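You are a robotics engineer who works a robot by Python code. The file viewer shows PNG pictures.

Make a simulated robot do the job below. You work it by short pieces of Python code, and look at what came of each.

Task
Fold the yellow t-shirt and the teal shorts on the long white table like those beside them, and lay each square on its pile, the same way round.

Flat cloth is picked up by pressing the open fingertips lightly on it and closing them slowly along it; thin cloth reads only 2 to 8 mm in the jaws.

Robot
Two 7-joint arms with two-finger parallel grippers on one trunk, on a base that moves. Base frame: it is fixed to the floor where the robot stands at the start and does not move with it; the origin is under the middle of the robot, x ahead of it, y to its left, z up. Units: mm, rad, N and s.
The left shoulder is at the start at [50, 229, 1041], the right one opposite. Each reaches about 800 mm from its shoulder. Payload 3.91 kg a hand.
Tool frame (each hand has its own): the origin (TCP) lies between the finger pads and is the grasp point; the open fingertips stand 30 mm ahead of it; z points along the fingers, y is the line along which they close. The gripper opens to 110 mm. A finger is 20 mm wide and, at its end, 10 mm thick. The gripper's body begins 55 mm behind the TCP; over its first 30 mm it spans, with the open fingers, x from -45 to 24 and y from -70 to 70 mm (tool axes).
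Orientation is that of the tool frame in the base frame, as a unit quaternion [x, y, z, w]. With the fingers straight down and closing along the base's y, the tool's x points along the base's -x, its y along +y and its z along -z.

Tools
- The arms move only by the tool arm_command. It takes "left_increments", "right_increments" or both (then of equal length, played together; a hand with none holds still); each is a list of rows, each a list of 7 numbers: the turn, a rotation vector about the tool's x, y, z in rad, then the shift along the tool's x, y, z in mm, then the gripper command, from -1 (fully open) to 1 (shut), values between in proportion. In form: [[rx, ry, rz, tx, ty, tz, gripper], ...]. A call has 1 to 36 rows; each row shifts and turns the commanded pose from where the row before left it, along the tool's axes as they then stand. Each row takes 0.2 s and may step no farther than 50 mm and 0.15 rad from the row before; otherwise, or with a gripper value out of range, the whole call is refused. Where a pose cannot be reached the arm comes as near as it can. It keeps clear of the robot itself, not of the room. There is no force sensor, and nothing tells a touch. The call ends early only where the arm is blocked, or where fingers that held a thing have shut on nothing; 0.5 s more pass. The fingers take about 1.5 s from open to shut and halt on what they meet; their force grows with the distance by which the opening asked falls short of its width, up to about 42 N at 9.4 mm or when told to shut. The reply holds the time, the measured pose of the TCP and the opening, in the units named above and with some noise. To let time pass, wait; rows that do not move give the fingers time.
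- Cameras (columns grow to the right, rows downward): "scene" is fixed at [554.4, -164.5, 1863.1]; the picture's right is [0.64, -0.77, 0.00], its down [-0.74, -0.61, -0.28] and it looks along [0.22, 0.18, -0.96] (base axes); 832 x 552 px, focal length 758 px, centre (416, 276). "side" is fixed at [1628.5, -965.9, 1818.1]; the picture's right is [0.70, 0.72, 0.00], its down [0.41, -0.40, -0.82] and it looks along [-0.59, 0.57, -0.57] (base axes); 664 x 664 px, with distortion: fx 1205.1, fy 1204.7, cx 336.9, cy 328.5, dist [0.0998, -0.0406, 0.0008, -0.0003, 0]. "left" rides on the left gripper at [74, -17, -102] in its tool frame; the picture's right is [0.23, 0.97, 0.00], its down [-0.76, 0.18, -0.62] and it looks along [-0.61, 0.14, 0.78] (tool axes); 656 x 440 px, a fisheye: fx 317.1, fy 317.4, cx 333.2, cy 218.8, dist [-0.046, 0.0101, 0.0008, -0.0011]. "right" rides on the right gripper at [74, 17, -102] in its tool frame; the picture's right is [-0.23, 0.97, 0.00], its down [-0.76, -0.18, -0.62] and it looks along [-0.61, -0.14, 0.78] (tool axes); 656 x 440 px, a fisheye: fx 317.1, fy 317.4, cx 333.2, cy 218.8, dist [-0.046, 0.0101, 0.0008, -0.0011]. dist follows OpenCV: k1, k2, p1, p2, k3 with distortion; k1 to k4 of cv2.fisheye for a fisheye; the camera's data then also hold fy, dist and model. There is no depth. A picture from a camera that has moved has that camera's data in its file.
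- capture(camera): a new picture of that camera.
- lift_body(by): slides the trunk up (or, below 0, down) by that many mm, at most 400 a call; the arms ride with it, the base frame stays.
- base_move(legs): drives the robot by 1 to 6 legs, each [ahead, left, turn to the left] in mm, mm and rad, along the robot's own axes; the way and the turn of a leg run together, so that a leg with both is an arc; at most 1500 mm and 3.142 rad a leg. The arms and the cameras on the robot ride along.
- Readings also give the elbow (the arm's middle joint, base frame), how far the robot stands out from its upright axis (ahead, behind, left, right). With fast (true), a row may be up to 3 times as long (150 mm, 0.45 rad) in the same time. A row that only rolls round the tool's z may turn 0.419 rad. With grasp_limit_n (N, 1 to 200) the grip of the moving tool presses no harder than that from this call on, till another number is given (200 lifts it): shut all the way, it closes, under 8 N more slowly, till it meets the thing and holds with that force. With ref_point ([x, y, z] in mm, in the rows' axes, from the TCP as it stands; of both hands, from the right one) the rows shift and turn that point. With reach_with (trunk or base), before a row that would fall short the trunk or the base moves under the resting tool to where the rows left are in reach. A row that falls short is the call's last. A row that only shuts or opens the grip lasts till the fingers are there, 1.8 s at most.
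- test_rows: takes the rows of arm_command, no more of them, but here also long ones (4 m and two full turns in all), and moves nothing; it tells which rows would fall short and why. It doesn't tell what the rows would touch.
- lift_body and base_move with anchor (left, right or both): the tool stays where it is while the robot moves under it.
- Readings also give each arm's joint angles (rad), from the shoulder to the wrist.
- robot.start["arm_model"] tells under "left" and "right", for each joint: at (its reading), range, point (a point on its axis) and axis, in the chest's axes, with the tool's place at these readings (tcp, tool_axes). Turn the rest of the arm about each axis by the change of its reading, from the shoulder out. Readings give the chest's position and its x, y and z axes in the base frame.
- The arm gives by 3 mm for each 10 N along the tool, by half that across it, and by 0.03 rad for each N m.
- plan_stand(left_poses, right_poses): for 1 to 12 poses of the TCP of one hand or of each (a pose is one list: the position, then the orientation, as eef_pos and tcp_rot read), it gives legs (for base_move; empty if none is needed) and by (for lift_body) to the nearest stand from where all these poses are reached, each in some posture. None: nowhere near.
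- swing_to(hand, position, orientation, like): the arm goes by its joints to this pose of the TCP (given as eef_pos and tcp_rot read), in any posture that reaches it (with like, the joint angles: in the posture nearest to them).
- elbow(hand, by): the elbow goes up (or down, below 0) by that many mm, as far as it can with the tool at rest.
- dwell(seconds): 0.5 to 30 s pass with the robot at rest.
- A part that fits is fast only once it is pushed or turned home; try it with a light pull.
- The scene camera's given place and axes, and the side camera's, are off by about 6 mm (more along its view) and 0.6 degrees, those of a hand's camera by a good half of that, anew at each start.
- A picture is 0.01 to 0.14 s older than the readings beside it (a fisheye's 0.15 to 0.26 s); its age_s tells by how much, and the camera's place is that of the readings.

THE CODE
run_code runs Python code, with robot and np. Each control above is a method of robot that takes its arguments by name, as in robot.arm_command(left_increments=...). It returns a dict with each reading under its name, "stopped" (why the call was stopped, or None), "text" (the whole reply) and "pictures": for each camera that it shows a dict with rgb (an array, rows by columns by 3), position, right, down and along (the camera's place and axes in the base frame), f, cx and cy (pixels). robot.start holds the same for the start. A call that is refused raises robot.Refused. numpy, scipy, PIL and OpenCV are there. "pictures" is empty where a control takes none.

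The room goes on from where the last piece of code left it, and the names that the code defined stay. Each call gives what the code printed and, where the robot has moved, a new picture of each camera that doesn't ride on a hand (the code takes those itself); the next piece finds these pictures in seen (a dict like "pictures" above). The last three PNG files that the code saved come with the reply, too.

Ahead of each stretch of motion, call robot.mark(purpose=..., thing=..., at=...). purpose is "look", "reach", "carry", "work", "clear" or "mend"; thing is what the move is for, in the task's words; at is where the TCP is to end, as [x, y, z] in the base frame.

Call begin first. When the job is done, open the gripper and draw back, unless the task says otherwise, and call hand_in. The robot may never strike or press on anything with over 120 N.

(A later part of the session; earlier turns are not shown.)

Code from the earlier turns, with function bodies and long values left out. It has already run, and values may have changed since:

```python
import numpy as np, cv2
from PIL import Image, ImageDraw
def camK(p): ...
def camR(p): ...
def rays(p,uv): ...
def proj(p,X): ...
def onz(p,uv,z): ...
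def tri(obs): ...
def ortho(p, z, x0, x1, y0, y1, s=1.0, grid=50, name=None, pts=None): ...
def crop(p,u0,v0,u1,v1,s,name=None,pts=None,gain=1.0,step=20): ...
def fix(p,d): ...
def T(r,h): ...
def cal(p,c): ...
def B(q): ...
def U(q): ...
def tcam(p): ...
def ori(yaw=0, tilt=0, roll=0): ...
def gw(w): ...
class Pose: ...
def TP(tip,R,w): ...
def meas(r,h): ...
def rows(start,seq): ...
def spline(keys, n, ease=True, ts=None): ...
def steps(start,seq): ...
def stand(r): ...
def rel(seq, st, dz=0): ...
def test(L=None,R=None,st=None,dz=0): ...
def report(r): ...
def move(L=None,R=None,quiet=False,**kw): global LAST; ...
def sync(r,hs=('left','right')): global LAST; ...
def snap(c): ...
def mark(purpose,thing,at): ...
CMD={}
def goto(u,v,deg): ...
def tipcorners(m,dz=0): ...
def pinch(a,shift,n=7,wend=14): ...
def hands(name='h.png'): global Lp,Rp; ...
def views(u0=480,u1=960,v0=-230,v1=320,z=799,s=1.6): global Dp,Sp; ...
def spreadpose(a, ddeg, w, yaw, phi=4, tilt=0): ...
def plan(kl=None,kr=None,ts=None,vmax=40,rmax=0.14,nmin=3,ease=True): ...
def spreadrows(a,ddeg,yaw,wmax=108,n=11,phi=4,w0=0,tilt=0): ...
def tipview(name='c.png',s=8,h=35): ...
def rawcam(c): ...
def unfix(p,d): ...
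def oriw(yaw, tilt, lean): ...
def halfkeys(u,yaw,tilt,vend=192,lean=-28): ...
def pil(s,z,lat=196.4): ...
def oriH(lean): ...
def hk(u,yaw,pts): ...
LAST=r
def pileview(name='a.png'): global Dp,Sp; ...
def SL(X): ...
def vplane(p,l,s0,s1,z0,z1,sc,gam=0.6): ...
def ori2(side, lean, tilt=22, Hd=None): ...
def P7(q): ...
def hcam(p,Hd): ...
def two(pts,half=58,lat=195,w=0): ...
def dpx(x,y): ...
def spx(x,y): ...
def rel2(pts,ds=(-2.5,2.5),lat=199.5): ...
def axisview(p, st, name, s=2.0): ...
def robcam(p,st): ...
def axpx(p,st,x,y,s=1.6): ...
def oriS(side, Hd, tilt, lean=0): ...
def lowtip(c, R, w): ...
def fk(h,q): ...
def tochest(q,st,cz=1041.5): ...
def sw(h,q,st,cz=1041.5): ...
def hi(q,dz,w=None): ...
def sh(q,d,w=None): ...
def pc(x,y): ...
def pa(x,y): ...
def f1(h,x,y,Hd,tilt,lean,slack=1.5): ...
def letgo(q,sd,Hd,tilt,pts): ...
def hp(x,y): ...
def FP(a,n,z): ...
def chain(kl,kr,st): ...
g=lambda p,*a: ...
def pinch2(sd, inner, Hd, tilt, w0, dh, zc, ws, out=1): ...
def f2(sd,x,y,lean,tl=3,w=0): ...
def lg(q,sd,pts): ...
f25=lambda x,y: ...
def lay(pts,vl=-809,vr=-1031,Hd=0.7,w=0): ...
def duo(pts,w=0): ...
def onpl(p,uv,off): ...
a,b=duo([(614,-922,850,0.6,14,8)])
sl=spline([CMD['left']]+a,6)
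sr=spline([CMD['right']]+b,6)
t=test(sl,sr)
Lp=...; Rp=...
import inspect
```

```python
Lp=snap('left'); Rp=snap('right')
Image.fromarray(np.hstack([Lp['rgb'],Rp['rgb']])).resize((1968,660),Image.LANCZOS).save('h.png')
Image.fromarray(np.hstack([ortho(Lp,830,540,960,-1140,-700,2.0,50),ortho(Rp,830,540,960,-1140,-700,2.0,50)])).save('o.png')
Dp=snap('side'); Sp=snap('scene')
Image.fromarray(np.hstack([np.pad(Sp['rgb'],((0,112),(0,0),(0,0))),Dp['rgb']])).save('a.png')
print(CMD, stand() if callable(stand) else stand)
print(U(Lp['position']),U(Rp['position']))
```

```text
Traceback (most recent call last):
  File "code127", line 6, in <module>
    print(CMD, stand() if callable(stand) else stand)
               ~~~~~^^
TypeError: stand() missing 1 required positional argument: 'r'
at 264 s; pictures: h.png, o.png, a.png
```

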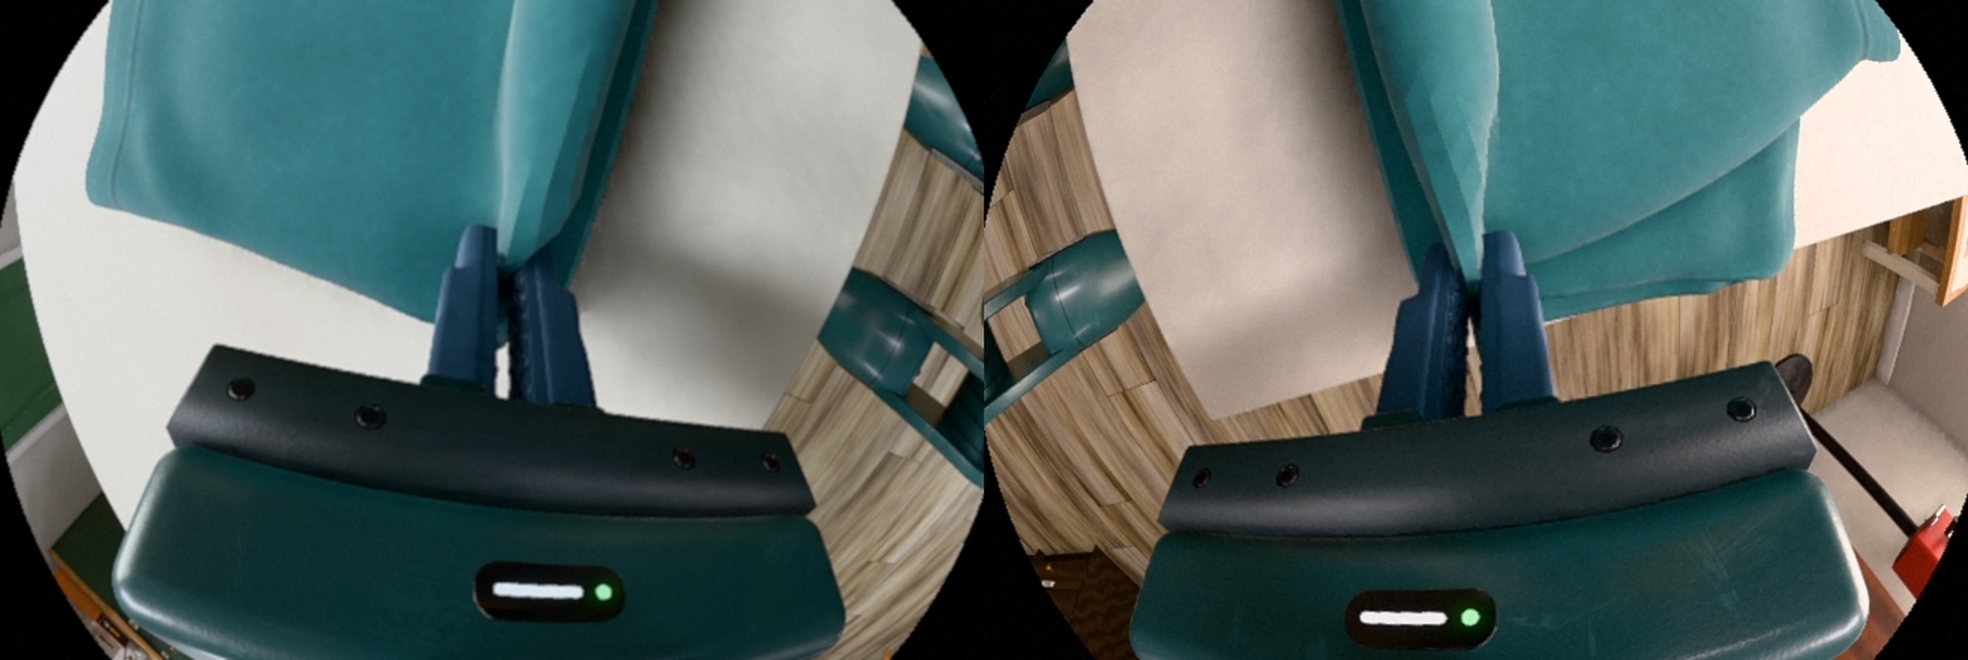

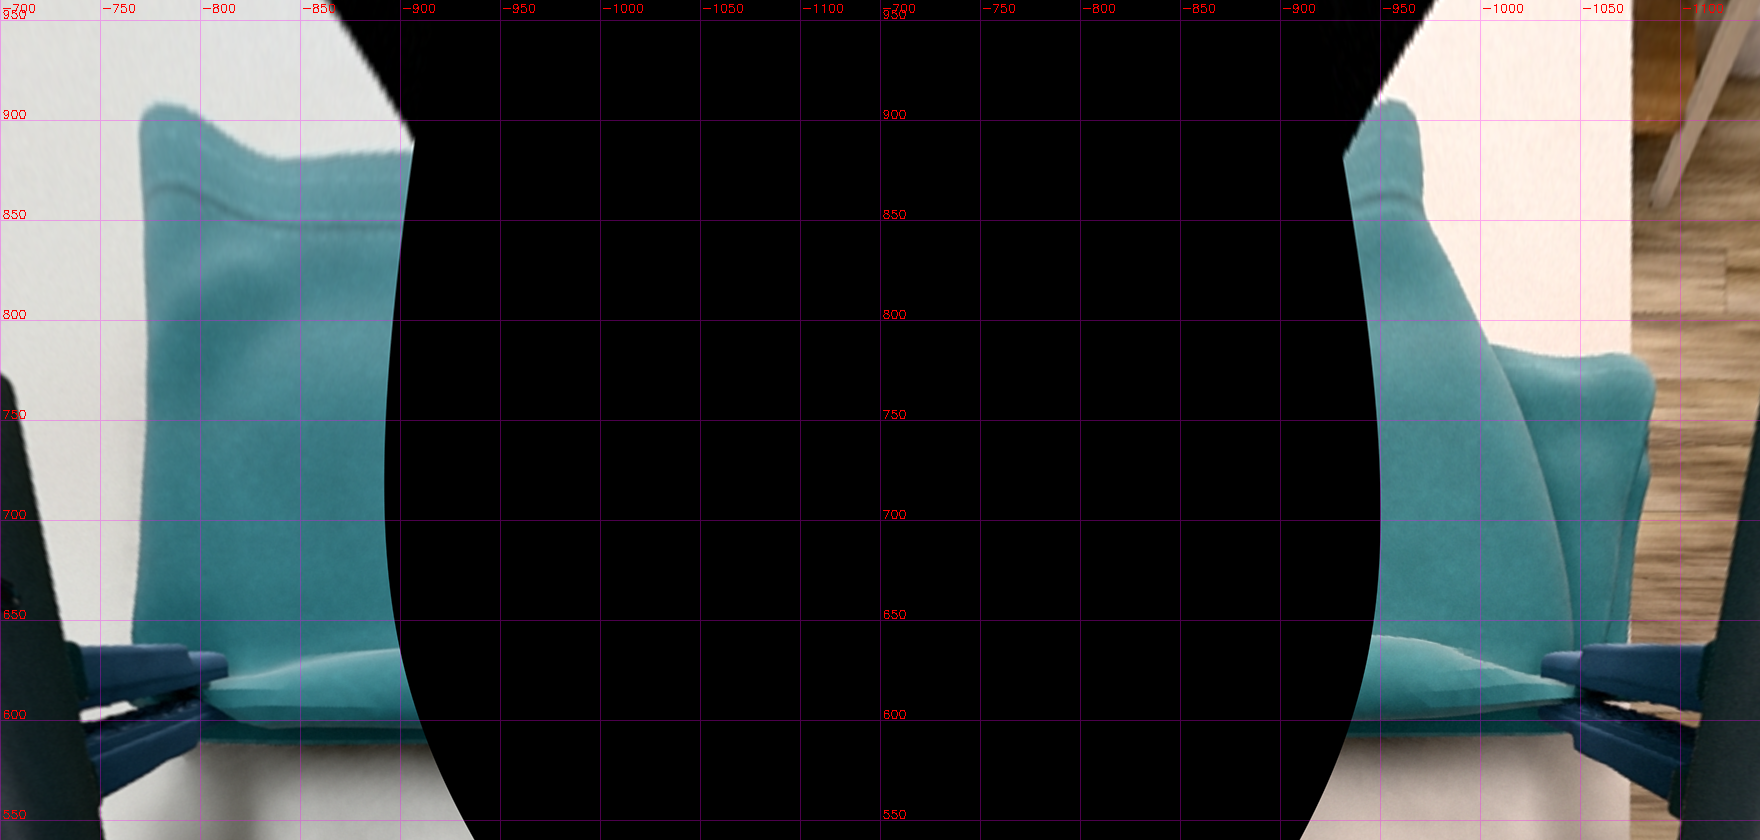

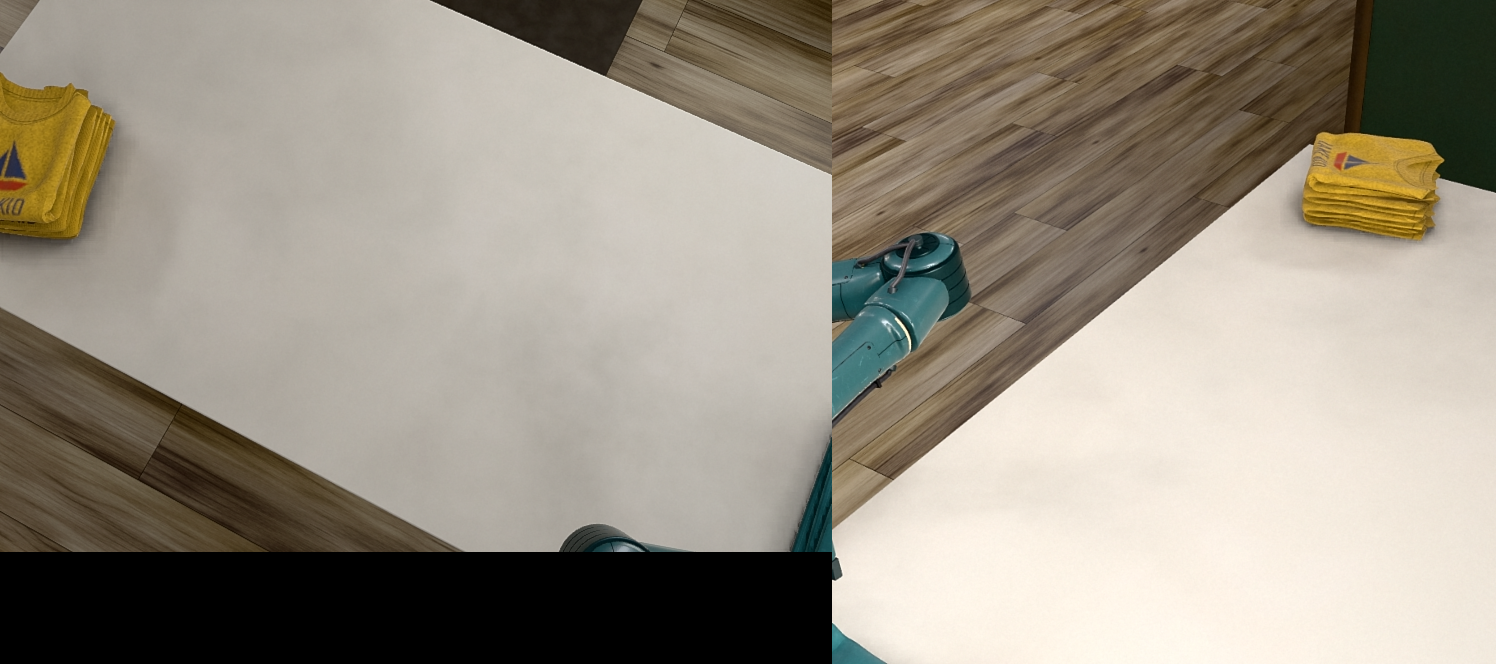

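```python
acc=np.mean([snap('scene')['rgb'].astype(float) for _ in range(8)],axis=0)
im=np.clip((acc[420:552,760:832]/255)**0.6*255*1.1,0,255).astype(np.uint8)
a=Image.fromarray(im).resize((72*7,132*7),Image.BICUBIC)
accR=np.mean([snap('right')['rgb'].astype(float) for _ in range(6)],axis=0)
imR=np.clip(accR[0:260,300:630],0,255).astype(np.uint8)
b=Image.fromarray(imR).resize((int(330*924/260),924),Image.BICUBIC)
Image.fromarray(np.hstack([np.array(a),np.array(b)])).save('a.png')
print(CMD); print(LAST.keys() if hasattr(LAST,'keys') else LAST)
```

```text
{'left': tip [ 612.8 -811.   850. ] z-axis [ 24. -14. -96.] y-axis [-97.  -1. -24.] w 0.0, 'right': tip [  615.2 -1033.    850. ] z-axis [ 24.  14. -96.] y-axis [97.  1. 24.] w 0.0}
dict_keys(['stopped', 'text', 'time_s', 'left_eef_pos', 'left_tcp_rot', 'left_width', 'left_joint angles', 'left_elbow', 'right_eef_pos', 'right_tcp_rot', 'right_width', 'right_joint angles', 'right_elbow', "left joints allow a turn about the tool's z of", "right joints allow a turn about the tool's z of", 'trunk travel left (down, up)', 'robot x, y, heading', 'stands out', 'chest position', 'chest axes', 'pictures'])
at 264 s; pictures: a.png
```

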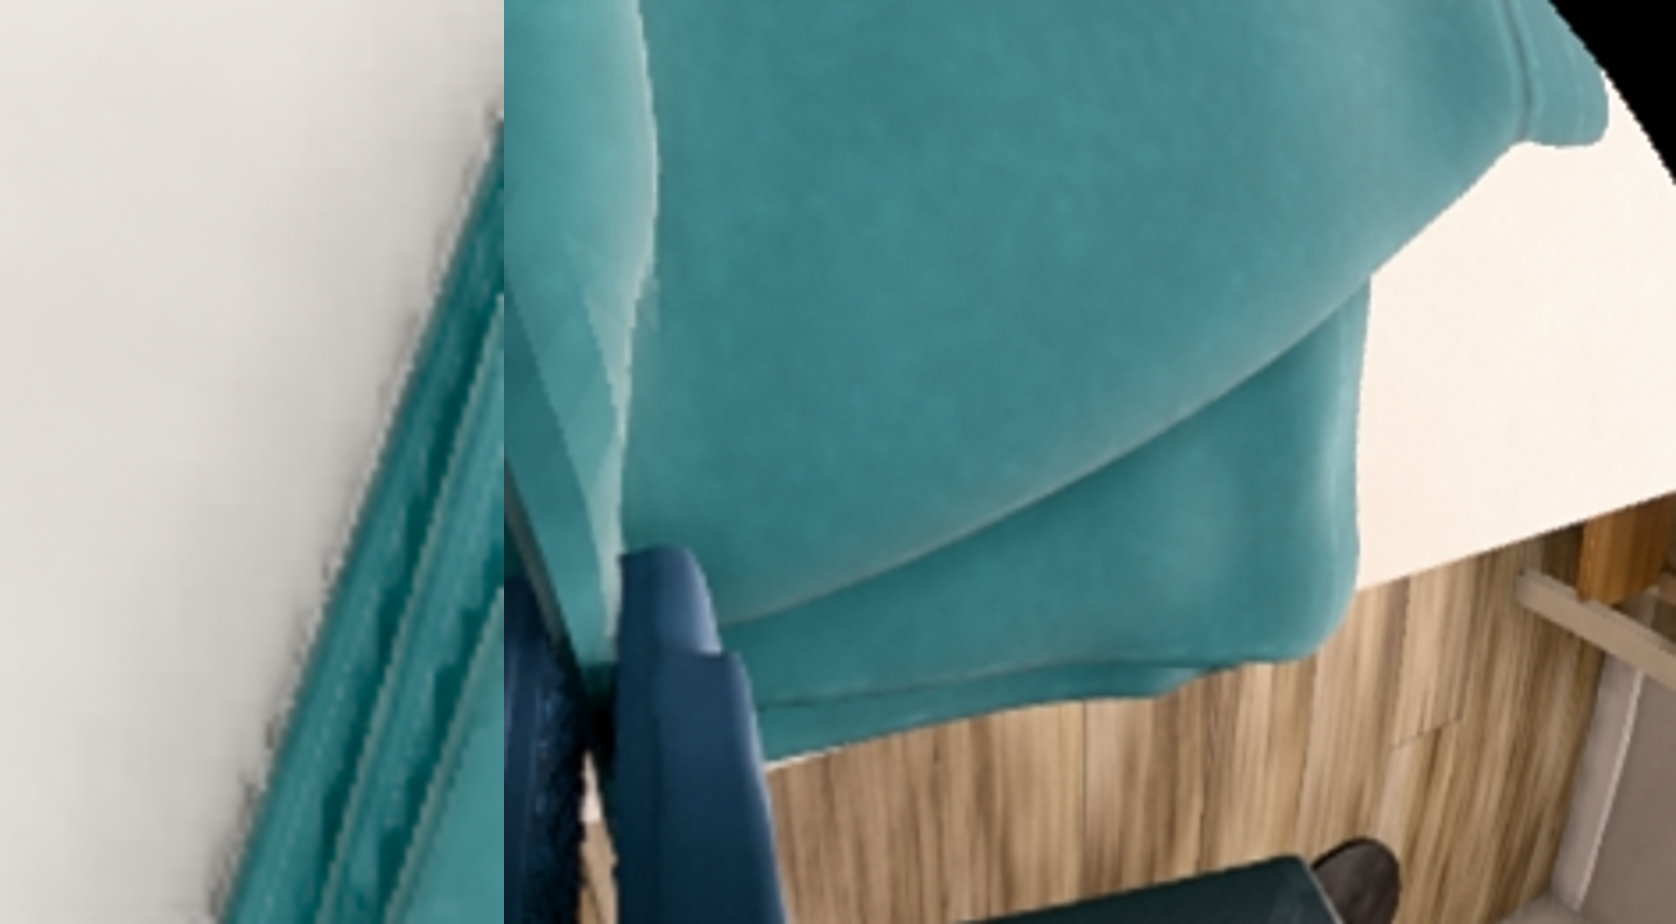

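```python
print(LAST['chest position'],LAST['trunk travel left (down, up)'],LAST['robot x, y, heading'])
print(LAST['left_joint angles'],LAST['right_joint angles'])
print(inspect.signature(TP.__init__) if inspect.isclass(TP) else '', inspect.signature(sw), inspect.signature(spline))
st0=stand(LAST); print(st0)
for pt in [(614,-922,850,0.6,14,8),(735,-922,960,0.6,32,8),(830,-922,1070,0.6,45,8),(930,-922,1095,0.6,52,8),(1000,-922,1085,0.6,58,8),(1015,-922,1090,0.6,58,8),(985,-922,1020,0.6,58,8),(930,-922,972,0.6,55,8),(780,-922,972,0.6,42,8),(612,-922,846,0.6,28,8)]:
    kl,kr=duo([pt])
    print(pt, round(sw('left',kl[0],st0)),round(sw('right',kr[0],st0)))
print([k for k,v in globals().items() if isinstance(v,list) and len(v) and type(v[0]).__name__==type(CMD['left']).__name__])
```

```text
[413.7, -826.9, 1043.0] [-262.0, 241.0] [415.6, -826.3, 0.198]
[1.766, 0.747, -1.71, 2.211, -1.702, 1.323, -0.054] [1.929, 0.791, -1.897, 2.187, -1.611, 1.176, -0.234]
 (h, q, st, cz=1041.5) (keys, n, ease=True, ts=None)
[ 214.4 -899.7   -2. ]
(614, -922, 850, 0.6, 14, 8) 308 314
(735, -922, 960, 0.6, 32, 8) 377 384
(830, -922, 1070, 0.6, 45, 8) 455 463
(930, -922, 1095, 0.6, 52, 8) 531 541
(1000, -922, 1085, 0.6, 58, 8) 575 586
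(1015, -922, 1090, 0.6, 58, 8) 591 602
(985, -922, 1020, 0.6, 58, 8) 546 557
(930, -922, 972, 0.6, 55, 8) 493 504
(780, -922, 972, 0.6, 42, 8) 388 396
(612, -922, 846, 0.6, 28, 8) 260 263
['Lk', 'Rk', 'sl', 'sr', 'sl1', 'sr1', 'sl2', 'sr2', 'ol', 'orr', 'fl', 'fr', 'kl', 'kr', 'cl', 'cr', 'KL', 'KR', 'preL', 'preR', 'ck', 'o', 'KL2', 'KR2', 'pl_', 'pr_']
at 264 s; pictures: none, as the robot has not moved
```

```python
for nm in ['Lk','kl','KL','KL2','cl','pl_']:
    v=globals()[nm]; print(nm,len(v)); 
    for q in v[:8]: print('   ',q)
path=[(660,-922,895,0.6,22,8),(735,-922,962,0.6,32,8),(830,-922,1068,0.6,45,8),(930,-922,1092,0.6,53,8),(1000,-922,1082,0.6,60,8),(985,-922,1030,0.6,59,8),(935,-922,980,0.6,55,8),(780,-922,972,0.6,42,8),(612,-922,846,0.6,20,8)]
kl,kr=duo(path)
print(chain([CMD['left']]+kl,[CMD['right']]+kr,st0))
```

```text
Lk 5
    tip [876. 130. 850.] z-axis [   0.    0. -100.] y-axis [-85.  53.   0.] w 30.0
    tip [876. 130. 798.] z-axis [   0.    0. -100.] y-axis [-85.  53.   0.] w 30.0
    tip [790. 138. 883.] z-axis [ 25.  -4. -97.] y-axis [-95.  17. -26.] w 0.0
    tip [720. 138. 881.] z-axis [ 42.   7. -91.] y-axis [-89. -16. -42.] w 0.0
    tip [650. 138. 821.] z-axis [ 49.  30. -82.] y-axis [-70. -42. -57.] w 0.0
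kl 1
    tip [ 610.8 -811.   846. ] z-axis [ 47. -13. -87.] y-axis [-88.  -1. -47.] w 0.0
KL 8
    tip [ 700.1 -626.5  827.4] z-axis [  -5.    5. -100.] y-axis [ -3. 100.   5.] w 0.0
    tip [ 698.9 -592.1  875.5] z-axis [  -5.   -7. -100.] y-axis [ -3. 100.  -7.] w 0.0
    tip [ 697.3 -546.7  916.8] z-axis [ -5. -17. -98.] y-axis [ -3.  98. -17.] w 0.0
    tip [ 695.7 -501.3  934.7] z-axis [ -5. -26. -96.] y-axis [ -3.  97. -26.] w 0.0
    tip [ 694.3 -460.1  914.1] z-axis [ -4. -36. -93.] y-axis [ -2.  93. -36.] w 0.0
    tip [ 693.  -424.3  875.5] z-axis [ -4. -47. -88.] y-axis [ -2.  88. -47.] w 0.0
    tip [ 692.  -395.4  843.9] z-axis [ -4. -55. -84.] y-axis [ -2.  84. -54.] w 0.0
    tip [ 691.4 -377.6  824.6] z-axis [ -4. -59. -81.] y-axis [ -2.  81. -59.] w 0.0
KL2 3
    tip [ 656.5 -267.3  883.3] z-axis [ 25. -63. -73.] y-axis [-86.  20. -47.] w 0.0
    tip [ 623.8 -267.4  846. ] z-axis [ 31. -60. -74.] y-axis [-80.  26. -54.] w 0.0
    tip [ 602.8 -266.1  822.7] z-axis [ 36. -57. -74.] y-axis [-76.  29. -59.] w 0.0
cl 8
    tip [574.9 408.2 878.8] z-axis [ 37.  13. -92.] y-axis [-87. -30. -39.] w 26.0
    tip [567.3 405.6 884.3] z-axis [ 32.  11. -94.] y-axis [-89. -30. -34.] w 26.0
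    tip [558.5 402.6 893. ] z-axis [ 26.   9. -96.] y-axis [-91. -31. -27.] w 25.5
    tip [549.6 399.6 905.8] z-axis [ 19.   7. -98.] y-axis [-93. -32. -20.] w 24.5
    tip [548.6 399.1 920.5] z-axis [ 14.   5. -99.] y-axis [-94. -32. -15.] w 23.2
    tip [551.  399.1 935.9] z-axis [ 10.   4. -99.] y-axis [-94. -32. -11.] w 21.8
    tip [555.8 399.2 949.9] z-axis [   7.    2. -100.] y-axis [-94. -32.  -7.] w 20.7
    tip [560.9 399.2 960. ] z-axis [   5.    2. -100.] y-axis [-94. -32.  -5.] w 20.0
pl_ 9
    tip [ 712.6 -482.   801. ] z-axis [ -6.  11. -99.] y-axis [-3. 99. 12.] w 44.0
    tip [ 712.5 -479.5  801. ] z-axis [ -6.  13. -99.] y-axis [-3. 99. 13.] w 39.0
    tip [ 712.5 -477.   801. ] z-axis [ -6.  14. -99.] y-axis [-3. 99. 14.] w 34.0
    tip [ 712.4 -474.5  801. ] z-axis [ -6.  14. -99.] y-axis [-3. 99. 14.] w 29.0
    tip [ 712.3 -472.   801. ] z-axis [ -6.  14. -99.] y-axis [-3. 99. 14.] w 24.0
    tip [ 712.3 -469.5  801. ] z-axis [ -6.  14. -99.] y-axis [-3. 99. 14.] w 19.0
    tip [ 712.2 -467.   801. ] z-axis [ -6.  14. -99.] y-axis [-3. 99. 14.] w 14.0
    tip [ 712.1 -464.   801. ] z-axis [ -6.  14. -99.] y-axis [-3. 99. 14.] w 0.0
every row is in reach
at 264 s; pictures: scene, side
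```

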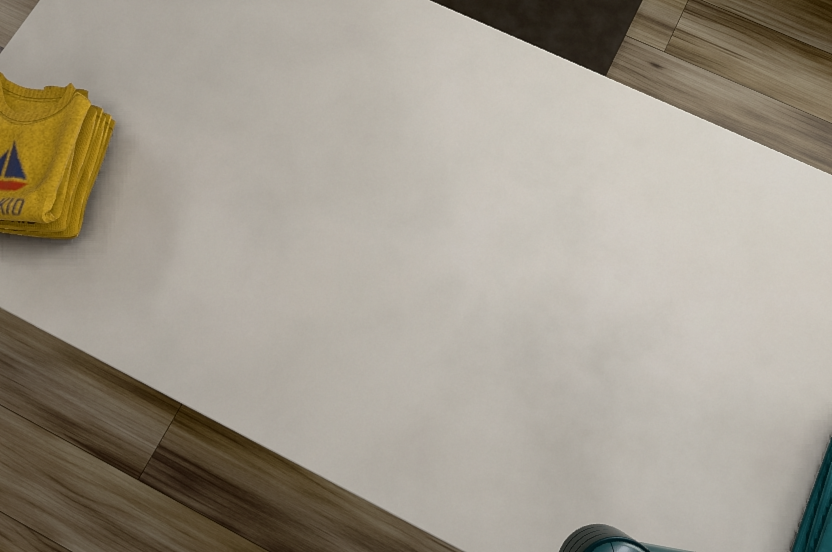

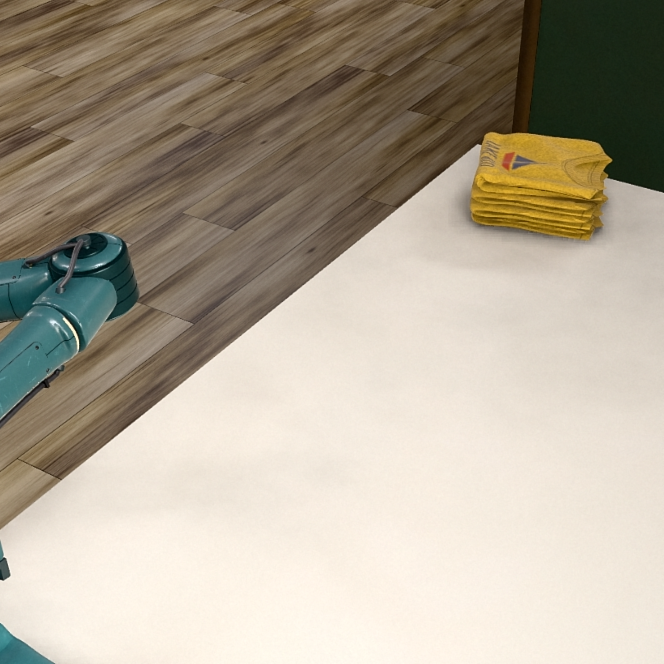

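```python
mark('mend','teal shorts',(722,-922,950))
kl,kr=duo([(660,-922,893,0.6,22,8),(722,-922,950,0.6,32,8)])
L,R=plan([CMD['left']]+kl,[CMD['right']]+kr,vmax=30,rmax=0.1)
r=move(L,R)
Lp=snap('left'); Rp=snap('right')
Image.fromarray(np.hstack([Lp['rgb'],Rp['rgb']])).resize((1968,660),Image.LANCZOS).save('h.png')
Image.fromarray(np.hstack([ortho(Lp,826,540,960,-1140,-700,2.0,50),ortho(Rp,826,540,960,-1140,-700,2.0,50)])).save('o.png')
print(U(Lp['position']),U(Rp['position']))
```

```text
t 265.9 stopped None stand [ 214.4 -899.7   -2. ] chest z 1042.7
left tip [ 720.6 -811.4  950.9] z-axis [ 52. -14. -84.] y-axis [-85.  -1. -53.] w 6.0 | err [-0.2 -0.4  0.9] rot 0.006 | q [1.9, 0.7, -1.64, 1.99, -1.79, 1.33, -0.23] elb [ 512.4 -496.2 1123. ]
right tip [  722.9 -1033.7   951.1] z-axis [ 52.  14. -84.] y-axis [85.  1. 52.] w 7.0 | err [-0.3 -0.7  1.1] rot 0.008 | q [2.04, 0.73, -1.82, 1.96, -1.69, 1.16, -0.37] elb [  467.3 -1330.1  1148. ]
[ 443.  -998.2 1086.2] [  422.3 -1101.5  1082.7]
at 266 s; pictures: scene, side, h.png, o.png
```

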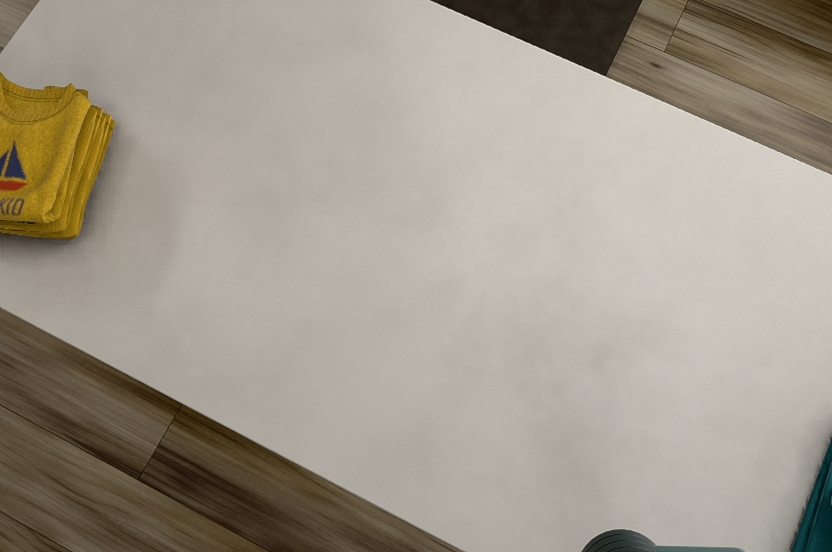

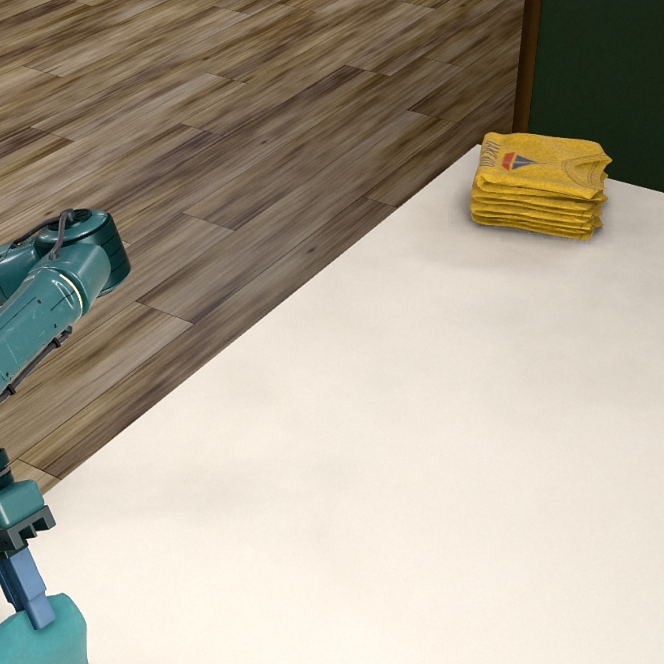

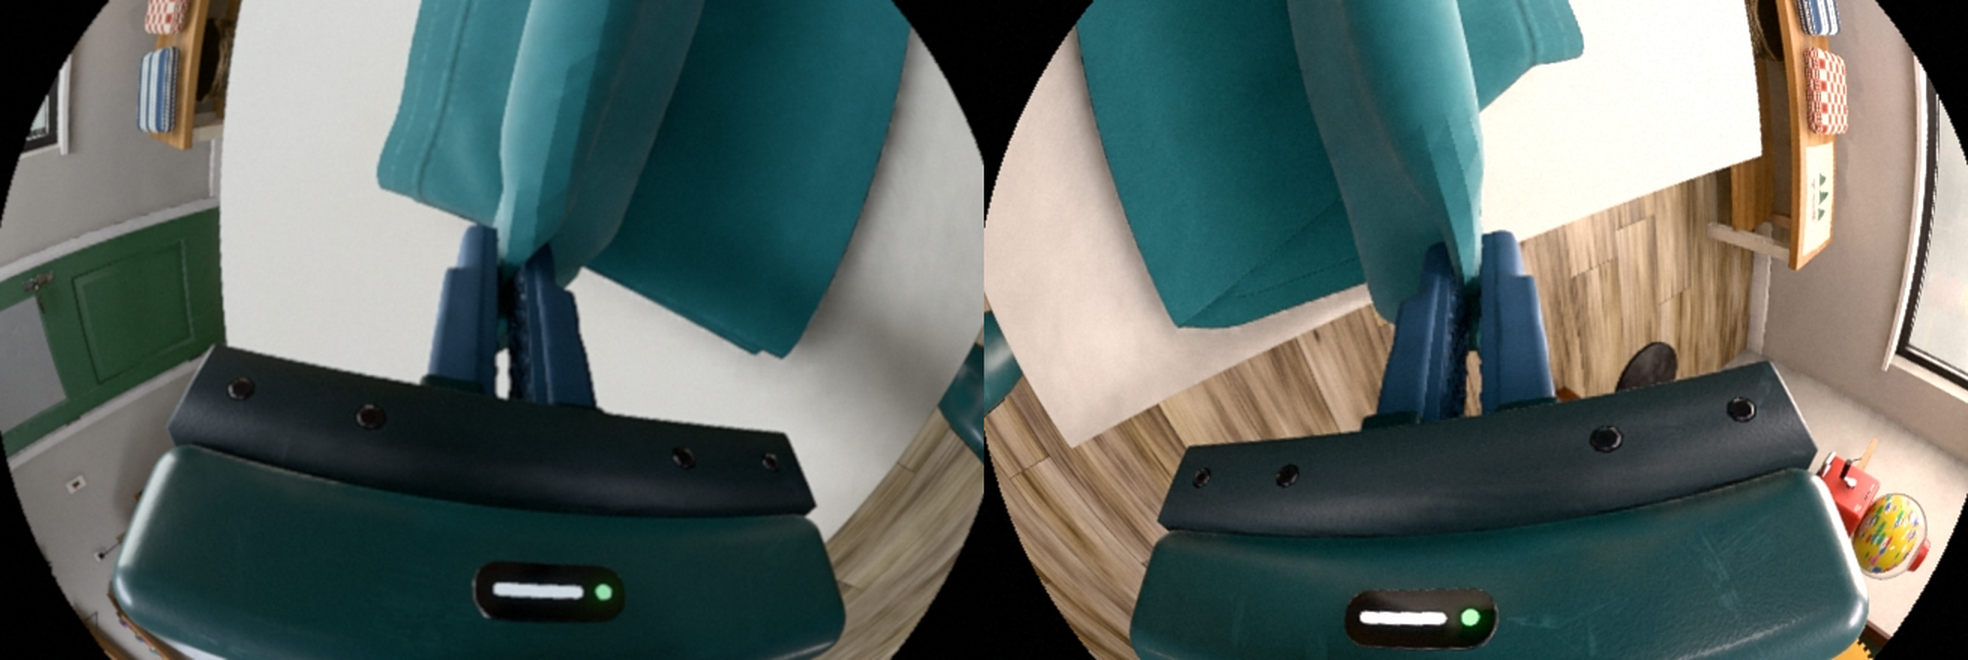

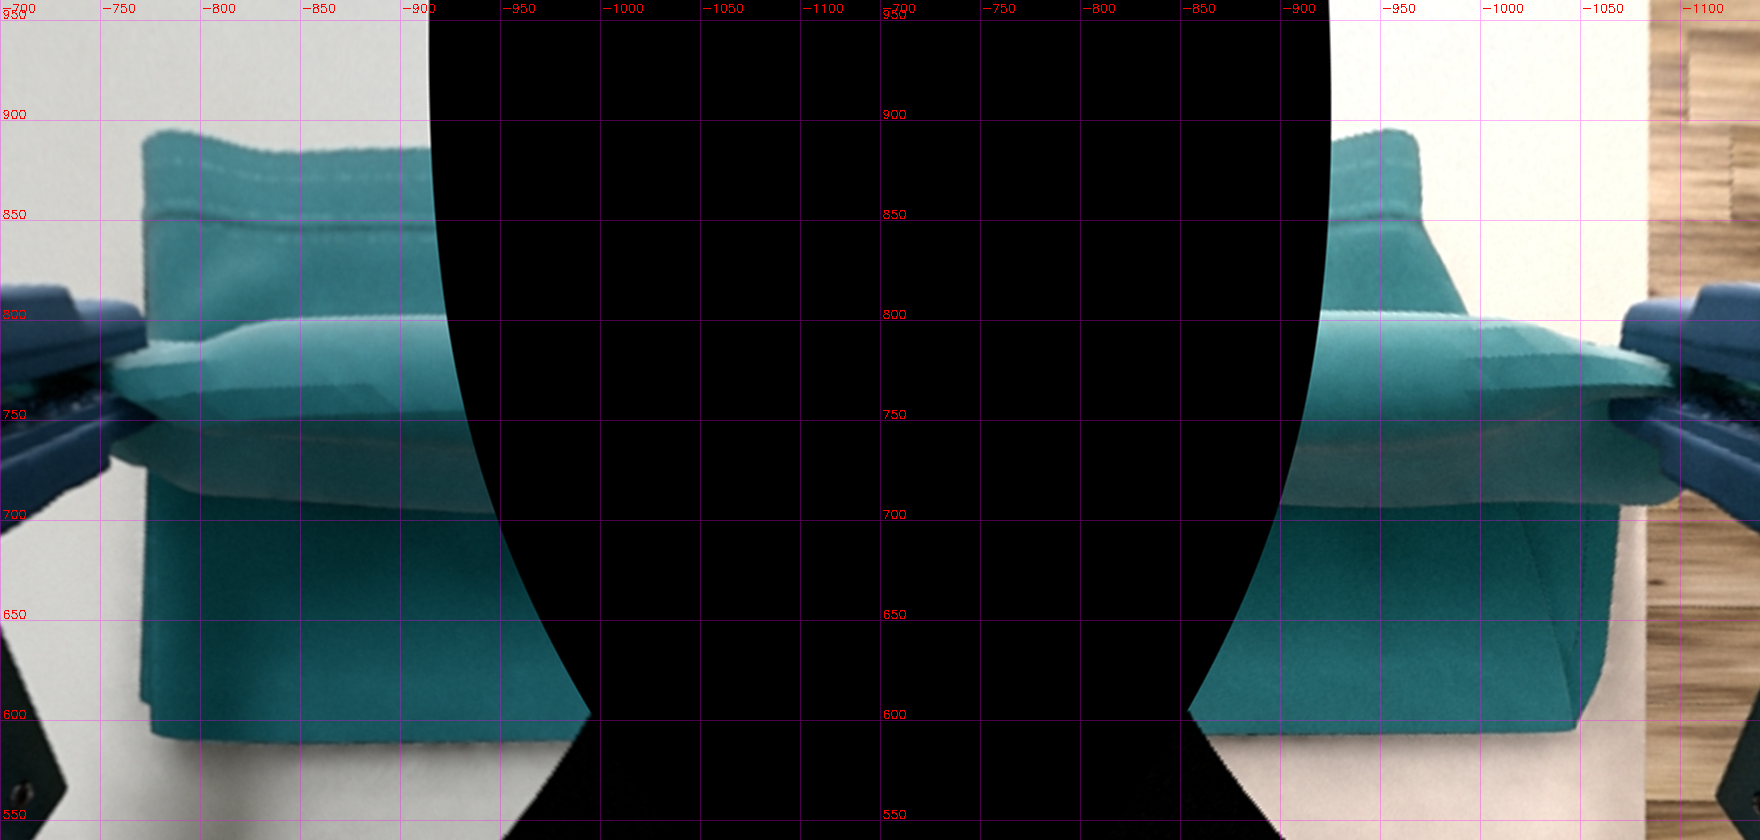

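```python
mark('mend','teal shorts',(850,-922,1085))
kl,kr=duo([(785,-922,1015,0.6,43,8),(850,-922,1085,0.6,52,8)])
L,R=plan([CMD['left']]+kl,[CMD['right']]+kr,vmax=32,rmax=0.1)
r=move(L,R)
Lp=snap('left'); Rp=snap('right')
Image.fromarray(np.hstack([Lp['rgb'],Rp['rgb']])).resize((1968,660),Image.LANCZOS).save('h.png')
Dp=snap('side'); Sp=snap('scene')
Image.fromarray(np.hstack([crop(Dp,0,440,300,664,3.5)])).save('a.png')
print(Lp['position'],Rp['position'])
```

```text
t 268.1 stopped None stand [ 214.4 -899.7   -2. ] chest z 1042.0
left tip [ 849.  -811.1 1085.1] z-axis [ 78. -13. -61.] y-axis [-62.  -1. -79.] w 6.0 | err [ 0.1 -0.1  0.1] rot 0.002 | q [2.0, 0.56, -1.6, 1.58, -1.94, 1.21, -0.48] elb [ 522.5 -532.5 1155. ]
right tip [  850.9 -1032.6  1085. ] z-axis [ 78.  15. -61.] y-axis [62.  1. 78.] w 7.0 | err [-0.2  0.4 -0. ] rot 0.005 | q [2.1, 0.57, -1.75, 1.54, -1.8, 1.04, -0.58] elb [  485.2 -1290.2  1174.9]
[ 746.6 -870.2 1190.8] [ 750.9 -974.9 1188.4]
at 269 s; pictures: scene, side, h.png, a.png
```

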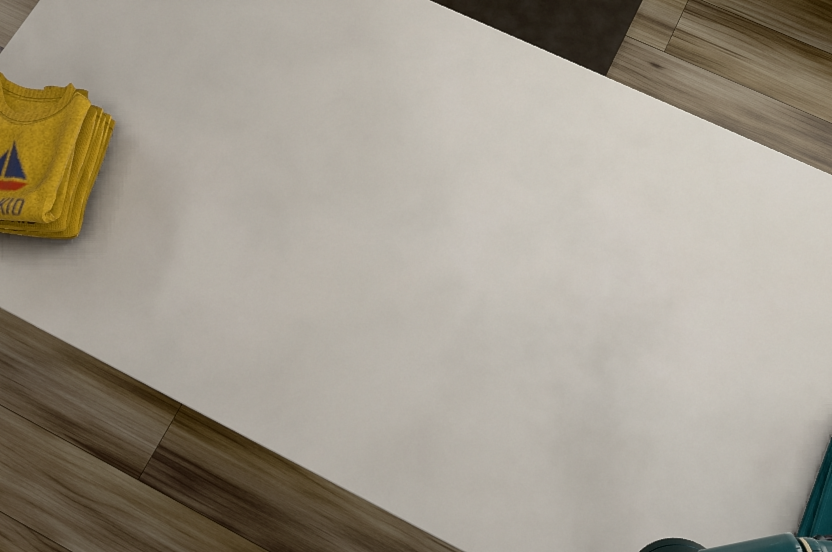

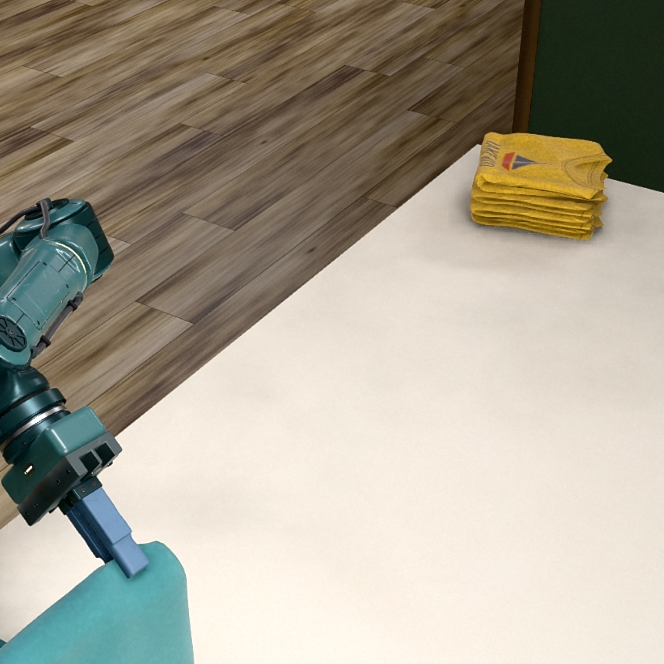

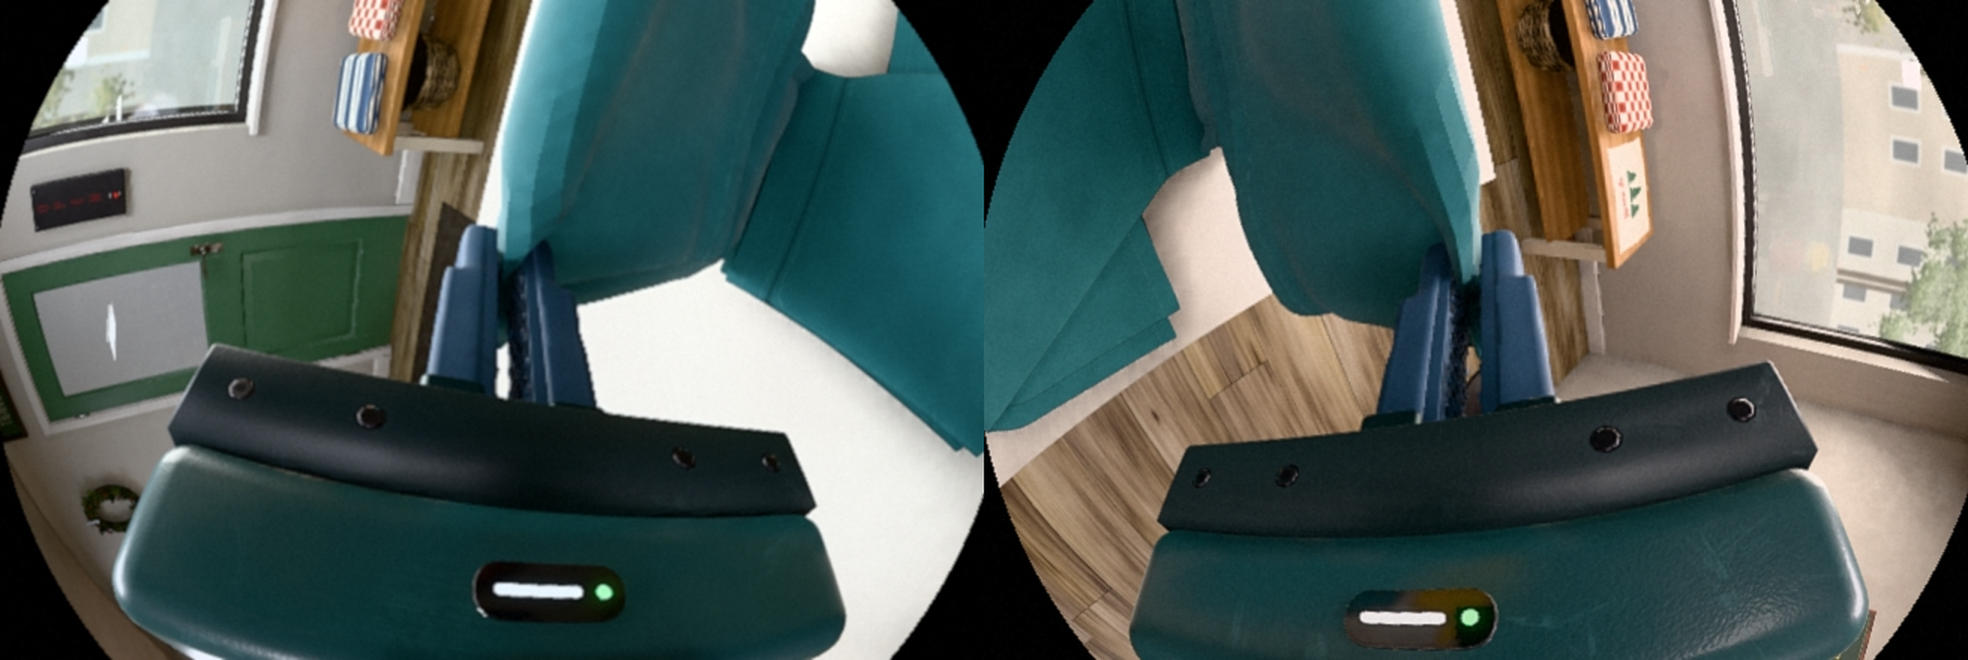

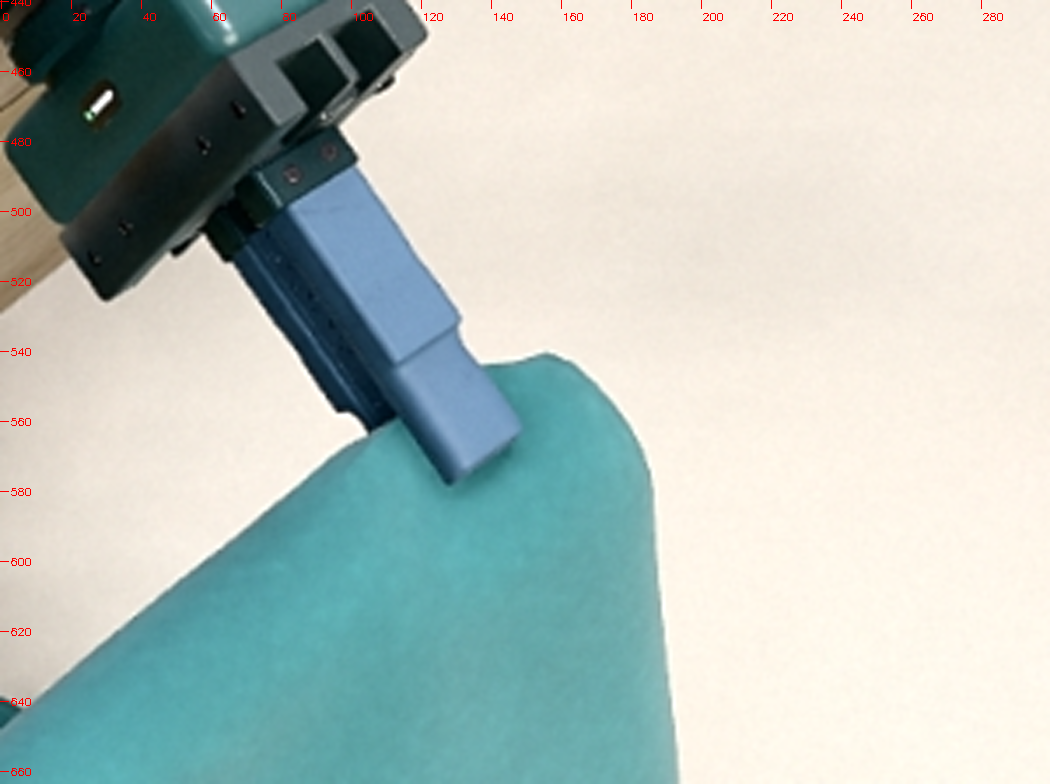

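```python
def avg(c,n=6):
    ps=[snap(c) for _ in range(n)]; p=ps[-1].copy(); p['rgb']=np.mean([q['rgb'].astype(float) for q in ps],axis=0); return p
def enh(p,g=2.0):
    q=p.copy(); q['rgb']=np.clip(p['rgb']*g,0,255).astype(np.uint8); return q
La=avg('left'); Ra=avg('right')
Image.fromarray(np.hstack([crop(enh(La,2.2),400,0,620,240,4.2,step=20),crop(enh(Ra,2.2),60,0,280,240,4.2,step=20)])).save('h.png')
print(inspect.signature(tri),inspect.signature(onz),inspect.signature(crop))
```

```text
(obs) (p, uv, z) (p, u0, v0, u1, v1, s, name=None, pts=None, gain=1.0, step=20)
at 270 s; pictures: h.png
```

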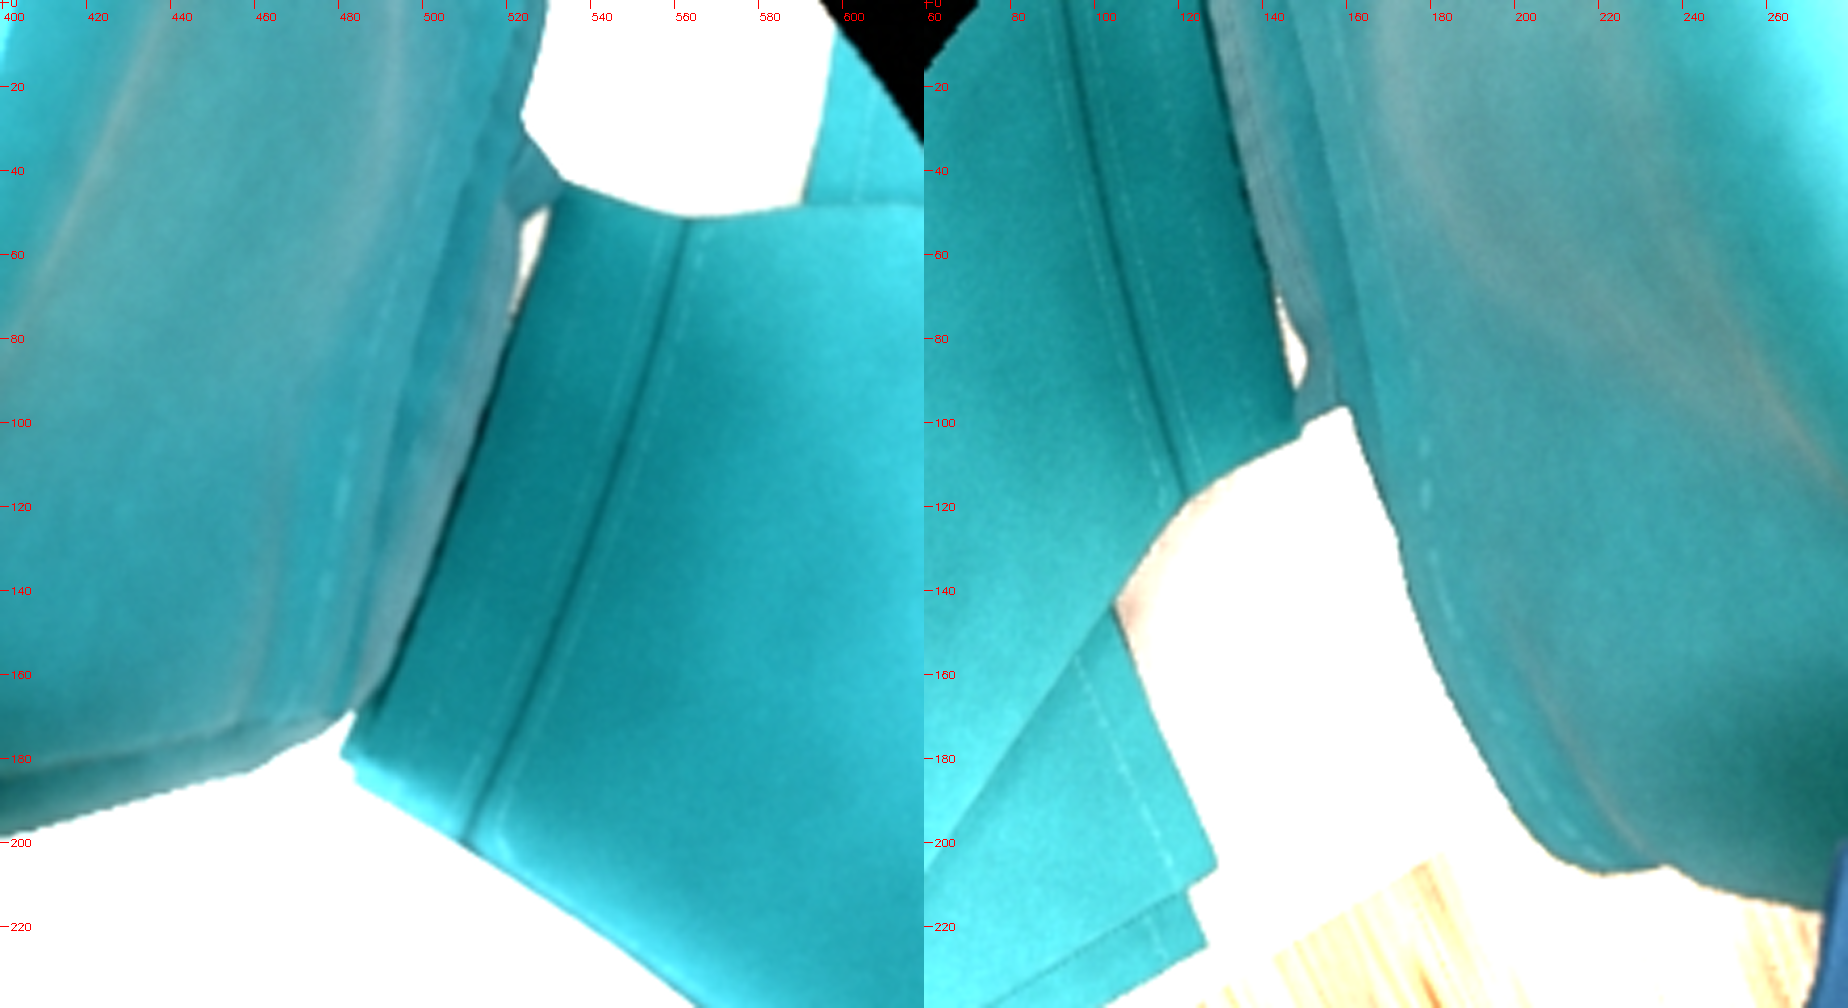

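```python
for nm,p,uv in [('L hem corner',La,(477,172)),('L hem mid',La,(497,90)),('L hem far',La,(520,18)),('L stitch',La,(474,150)),('L waist edge',La,(510,120)),('L waist rcorner',La,(533,42)),('R hem corner',Ra,(213,205)),('R hem mid',Ra,(172,130)),('R hem far',Ra,(148,15)),('R waist rcorner',Ra,(149,100))]:
    print(nm,[np.round(onz(p,uv,z)).tolist() for z in (930,910,890,830)])
print(tri([(La,(533,42)),(Ra,(149,100))]))
```

```text
L hem corner [[[835.0, -807.0, 930.0]], [[842.0, -802.0, 910.0]], [[849.0, -797.0, 890.0]], [[869.0, -783.0, 830.0]]]
L hem mid [[[844.0, -881.0, 930.0]], [[852.0, -882.0, 910.0]], [[859.0, -883.0, 890.0]], [[882.0, -885.0, 830.0]]]
L hem far [[[842.0, -952.0, 930.0]], [[849.0, -958.0, 910.0]], [[857.0, -964.0, 890.0]], [[879.0, -983.0, 830.0]]]
L stitch [[[846.0, -823.0, 930.0]], [[853.0, -820.0, 910.0]], [[861.0, -816.0, 890.0]], [[884.0, -805.0, 830.0]]]
L waist edge [[[824.0, -862.0, 930.0]], [[830.0, -861.0, 910.0]], [[836.0, -860.0, 890.0]], [[854.0, -858.0, 830.0]]]
L waist rcorner [[[826.0, -934.0, 930.0]], [[832.0, -939.0, 910.0]], [[838.0, -943.0, 890.0]], [[856.0, -958.0, 830.0]]]
R hem corner [[[850.0, -1074.0, 930.0]], [[857.0, -1081.0, 910.0]], [[865.0, -1089.0, 890.0]], [[888.0, -1112.0, 830.0]]]
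R hem mid [[[839.0, -995.0, 930.0]], [[845.0, -997.0, 910.0]], [[852.0, -999.0, 890.0]], [[873.0, -1003.0, 830.0]]]
R hem far [[[846.0, -890.0, 930.0]], [[853.0, -883.0, 910.0]], [[861.0, -877.0, 890.0]], [[883.0, -857.0, 830.0]]]
R waist rcorner [[[827.0, -964.0, 930.0]], [[833.0, -963.0, 910.0]], [[839.0, -962.0, 890.0]], [[857.0, -959.0, 830.0]]]
(array([ 857.6, -959. ,  826.3]), [np.float64(0.6), np.float64(0.6)])
at 270 s; pictures: none, as the robot has not moved
```

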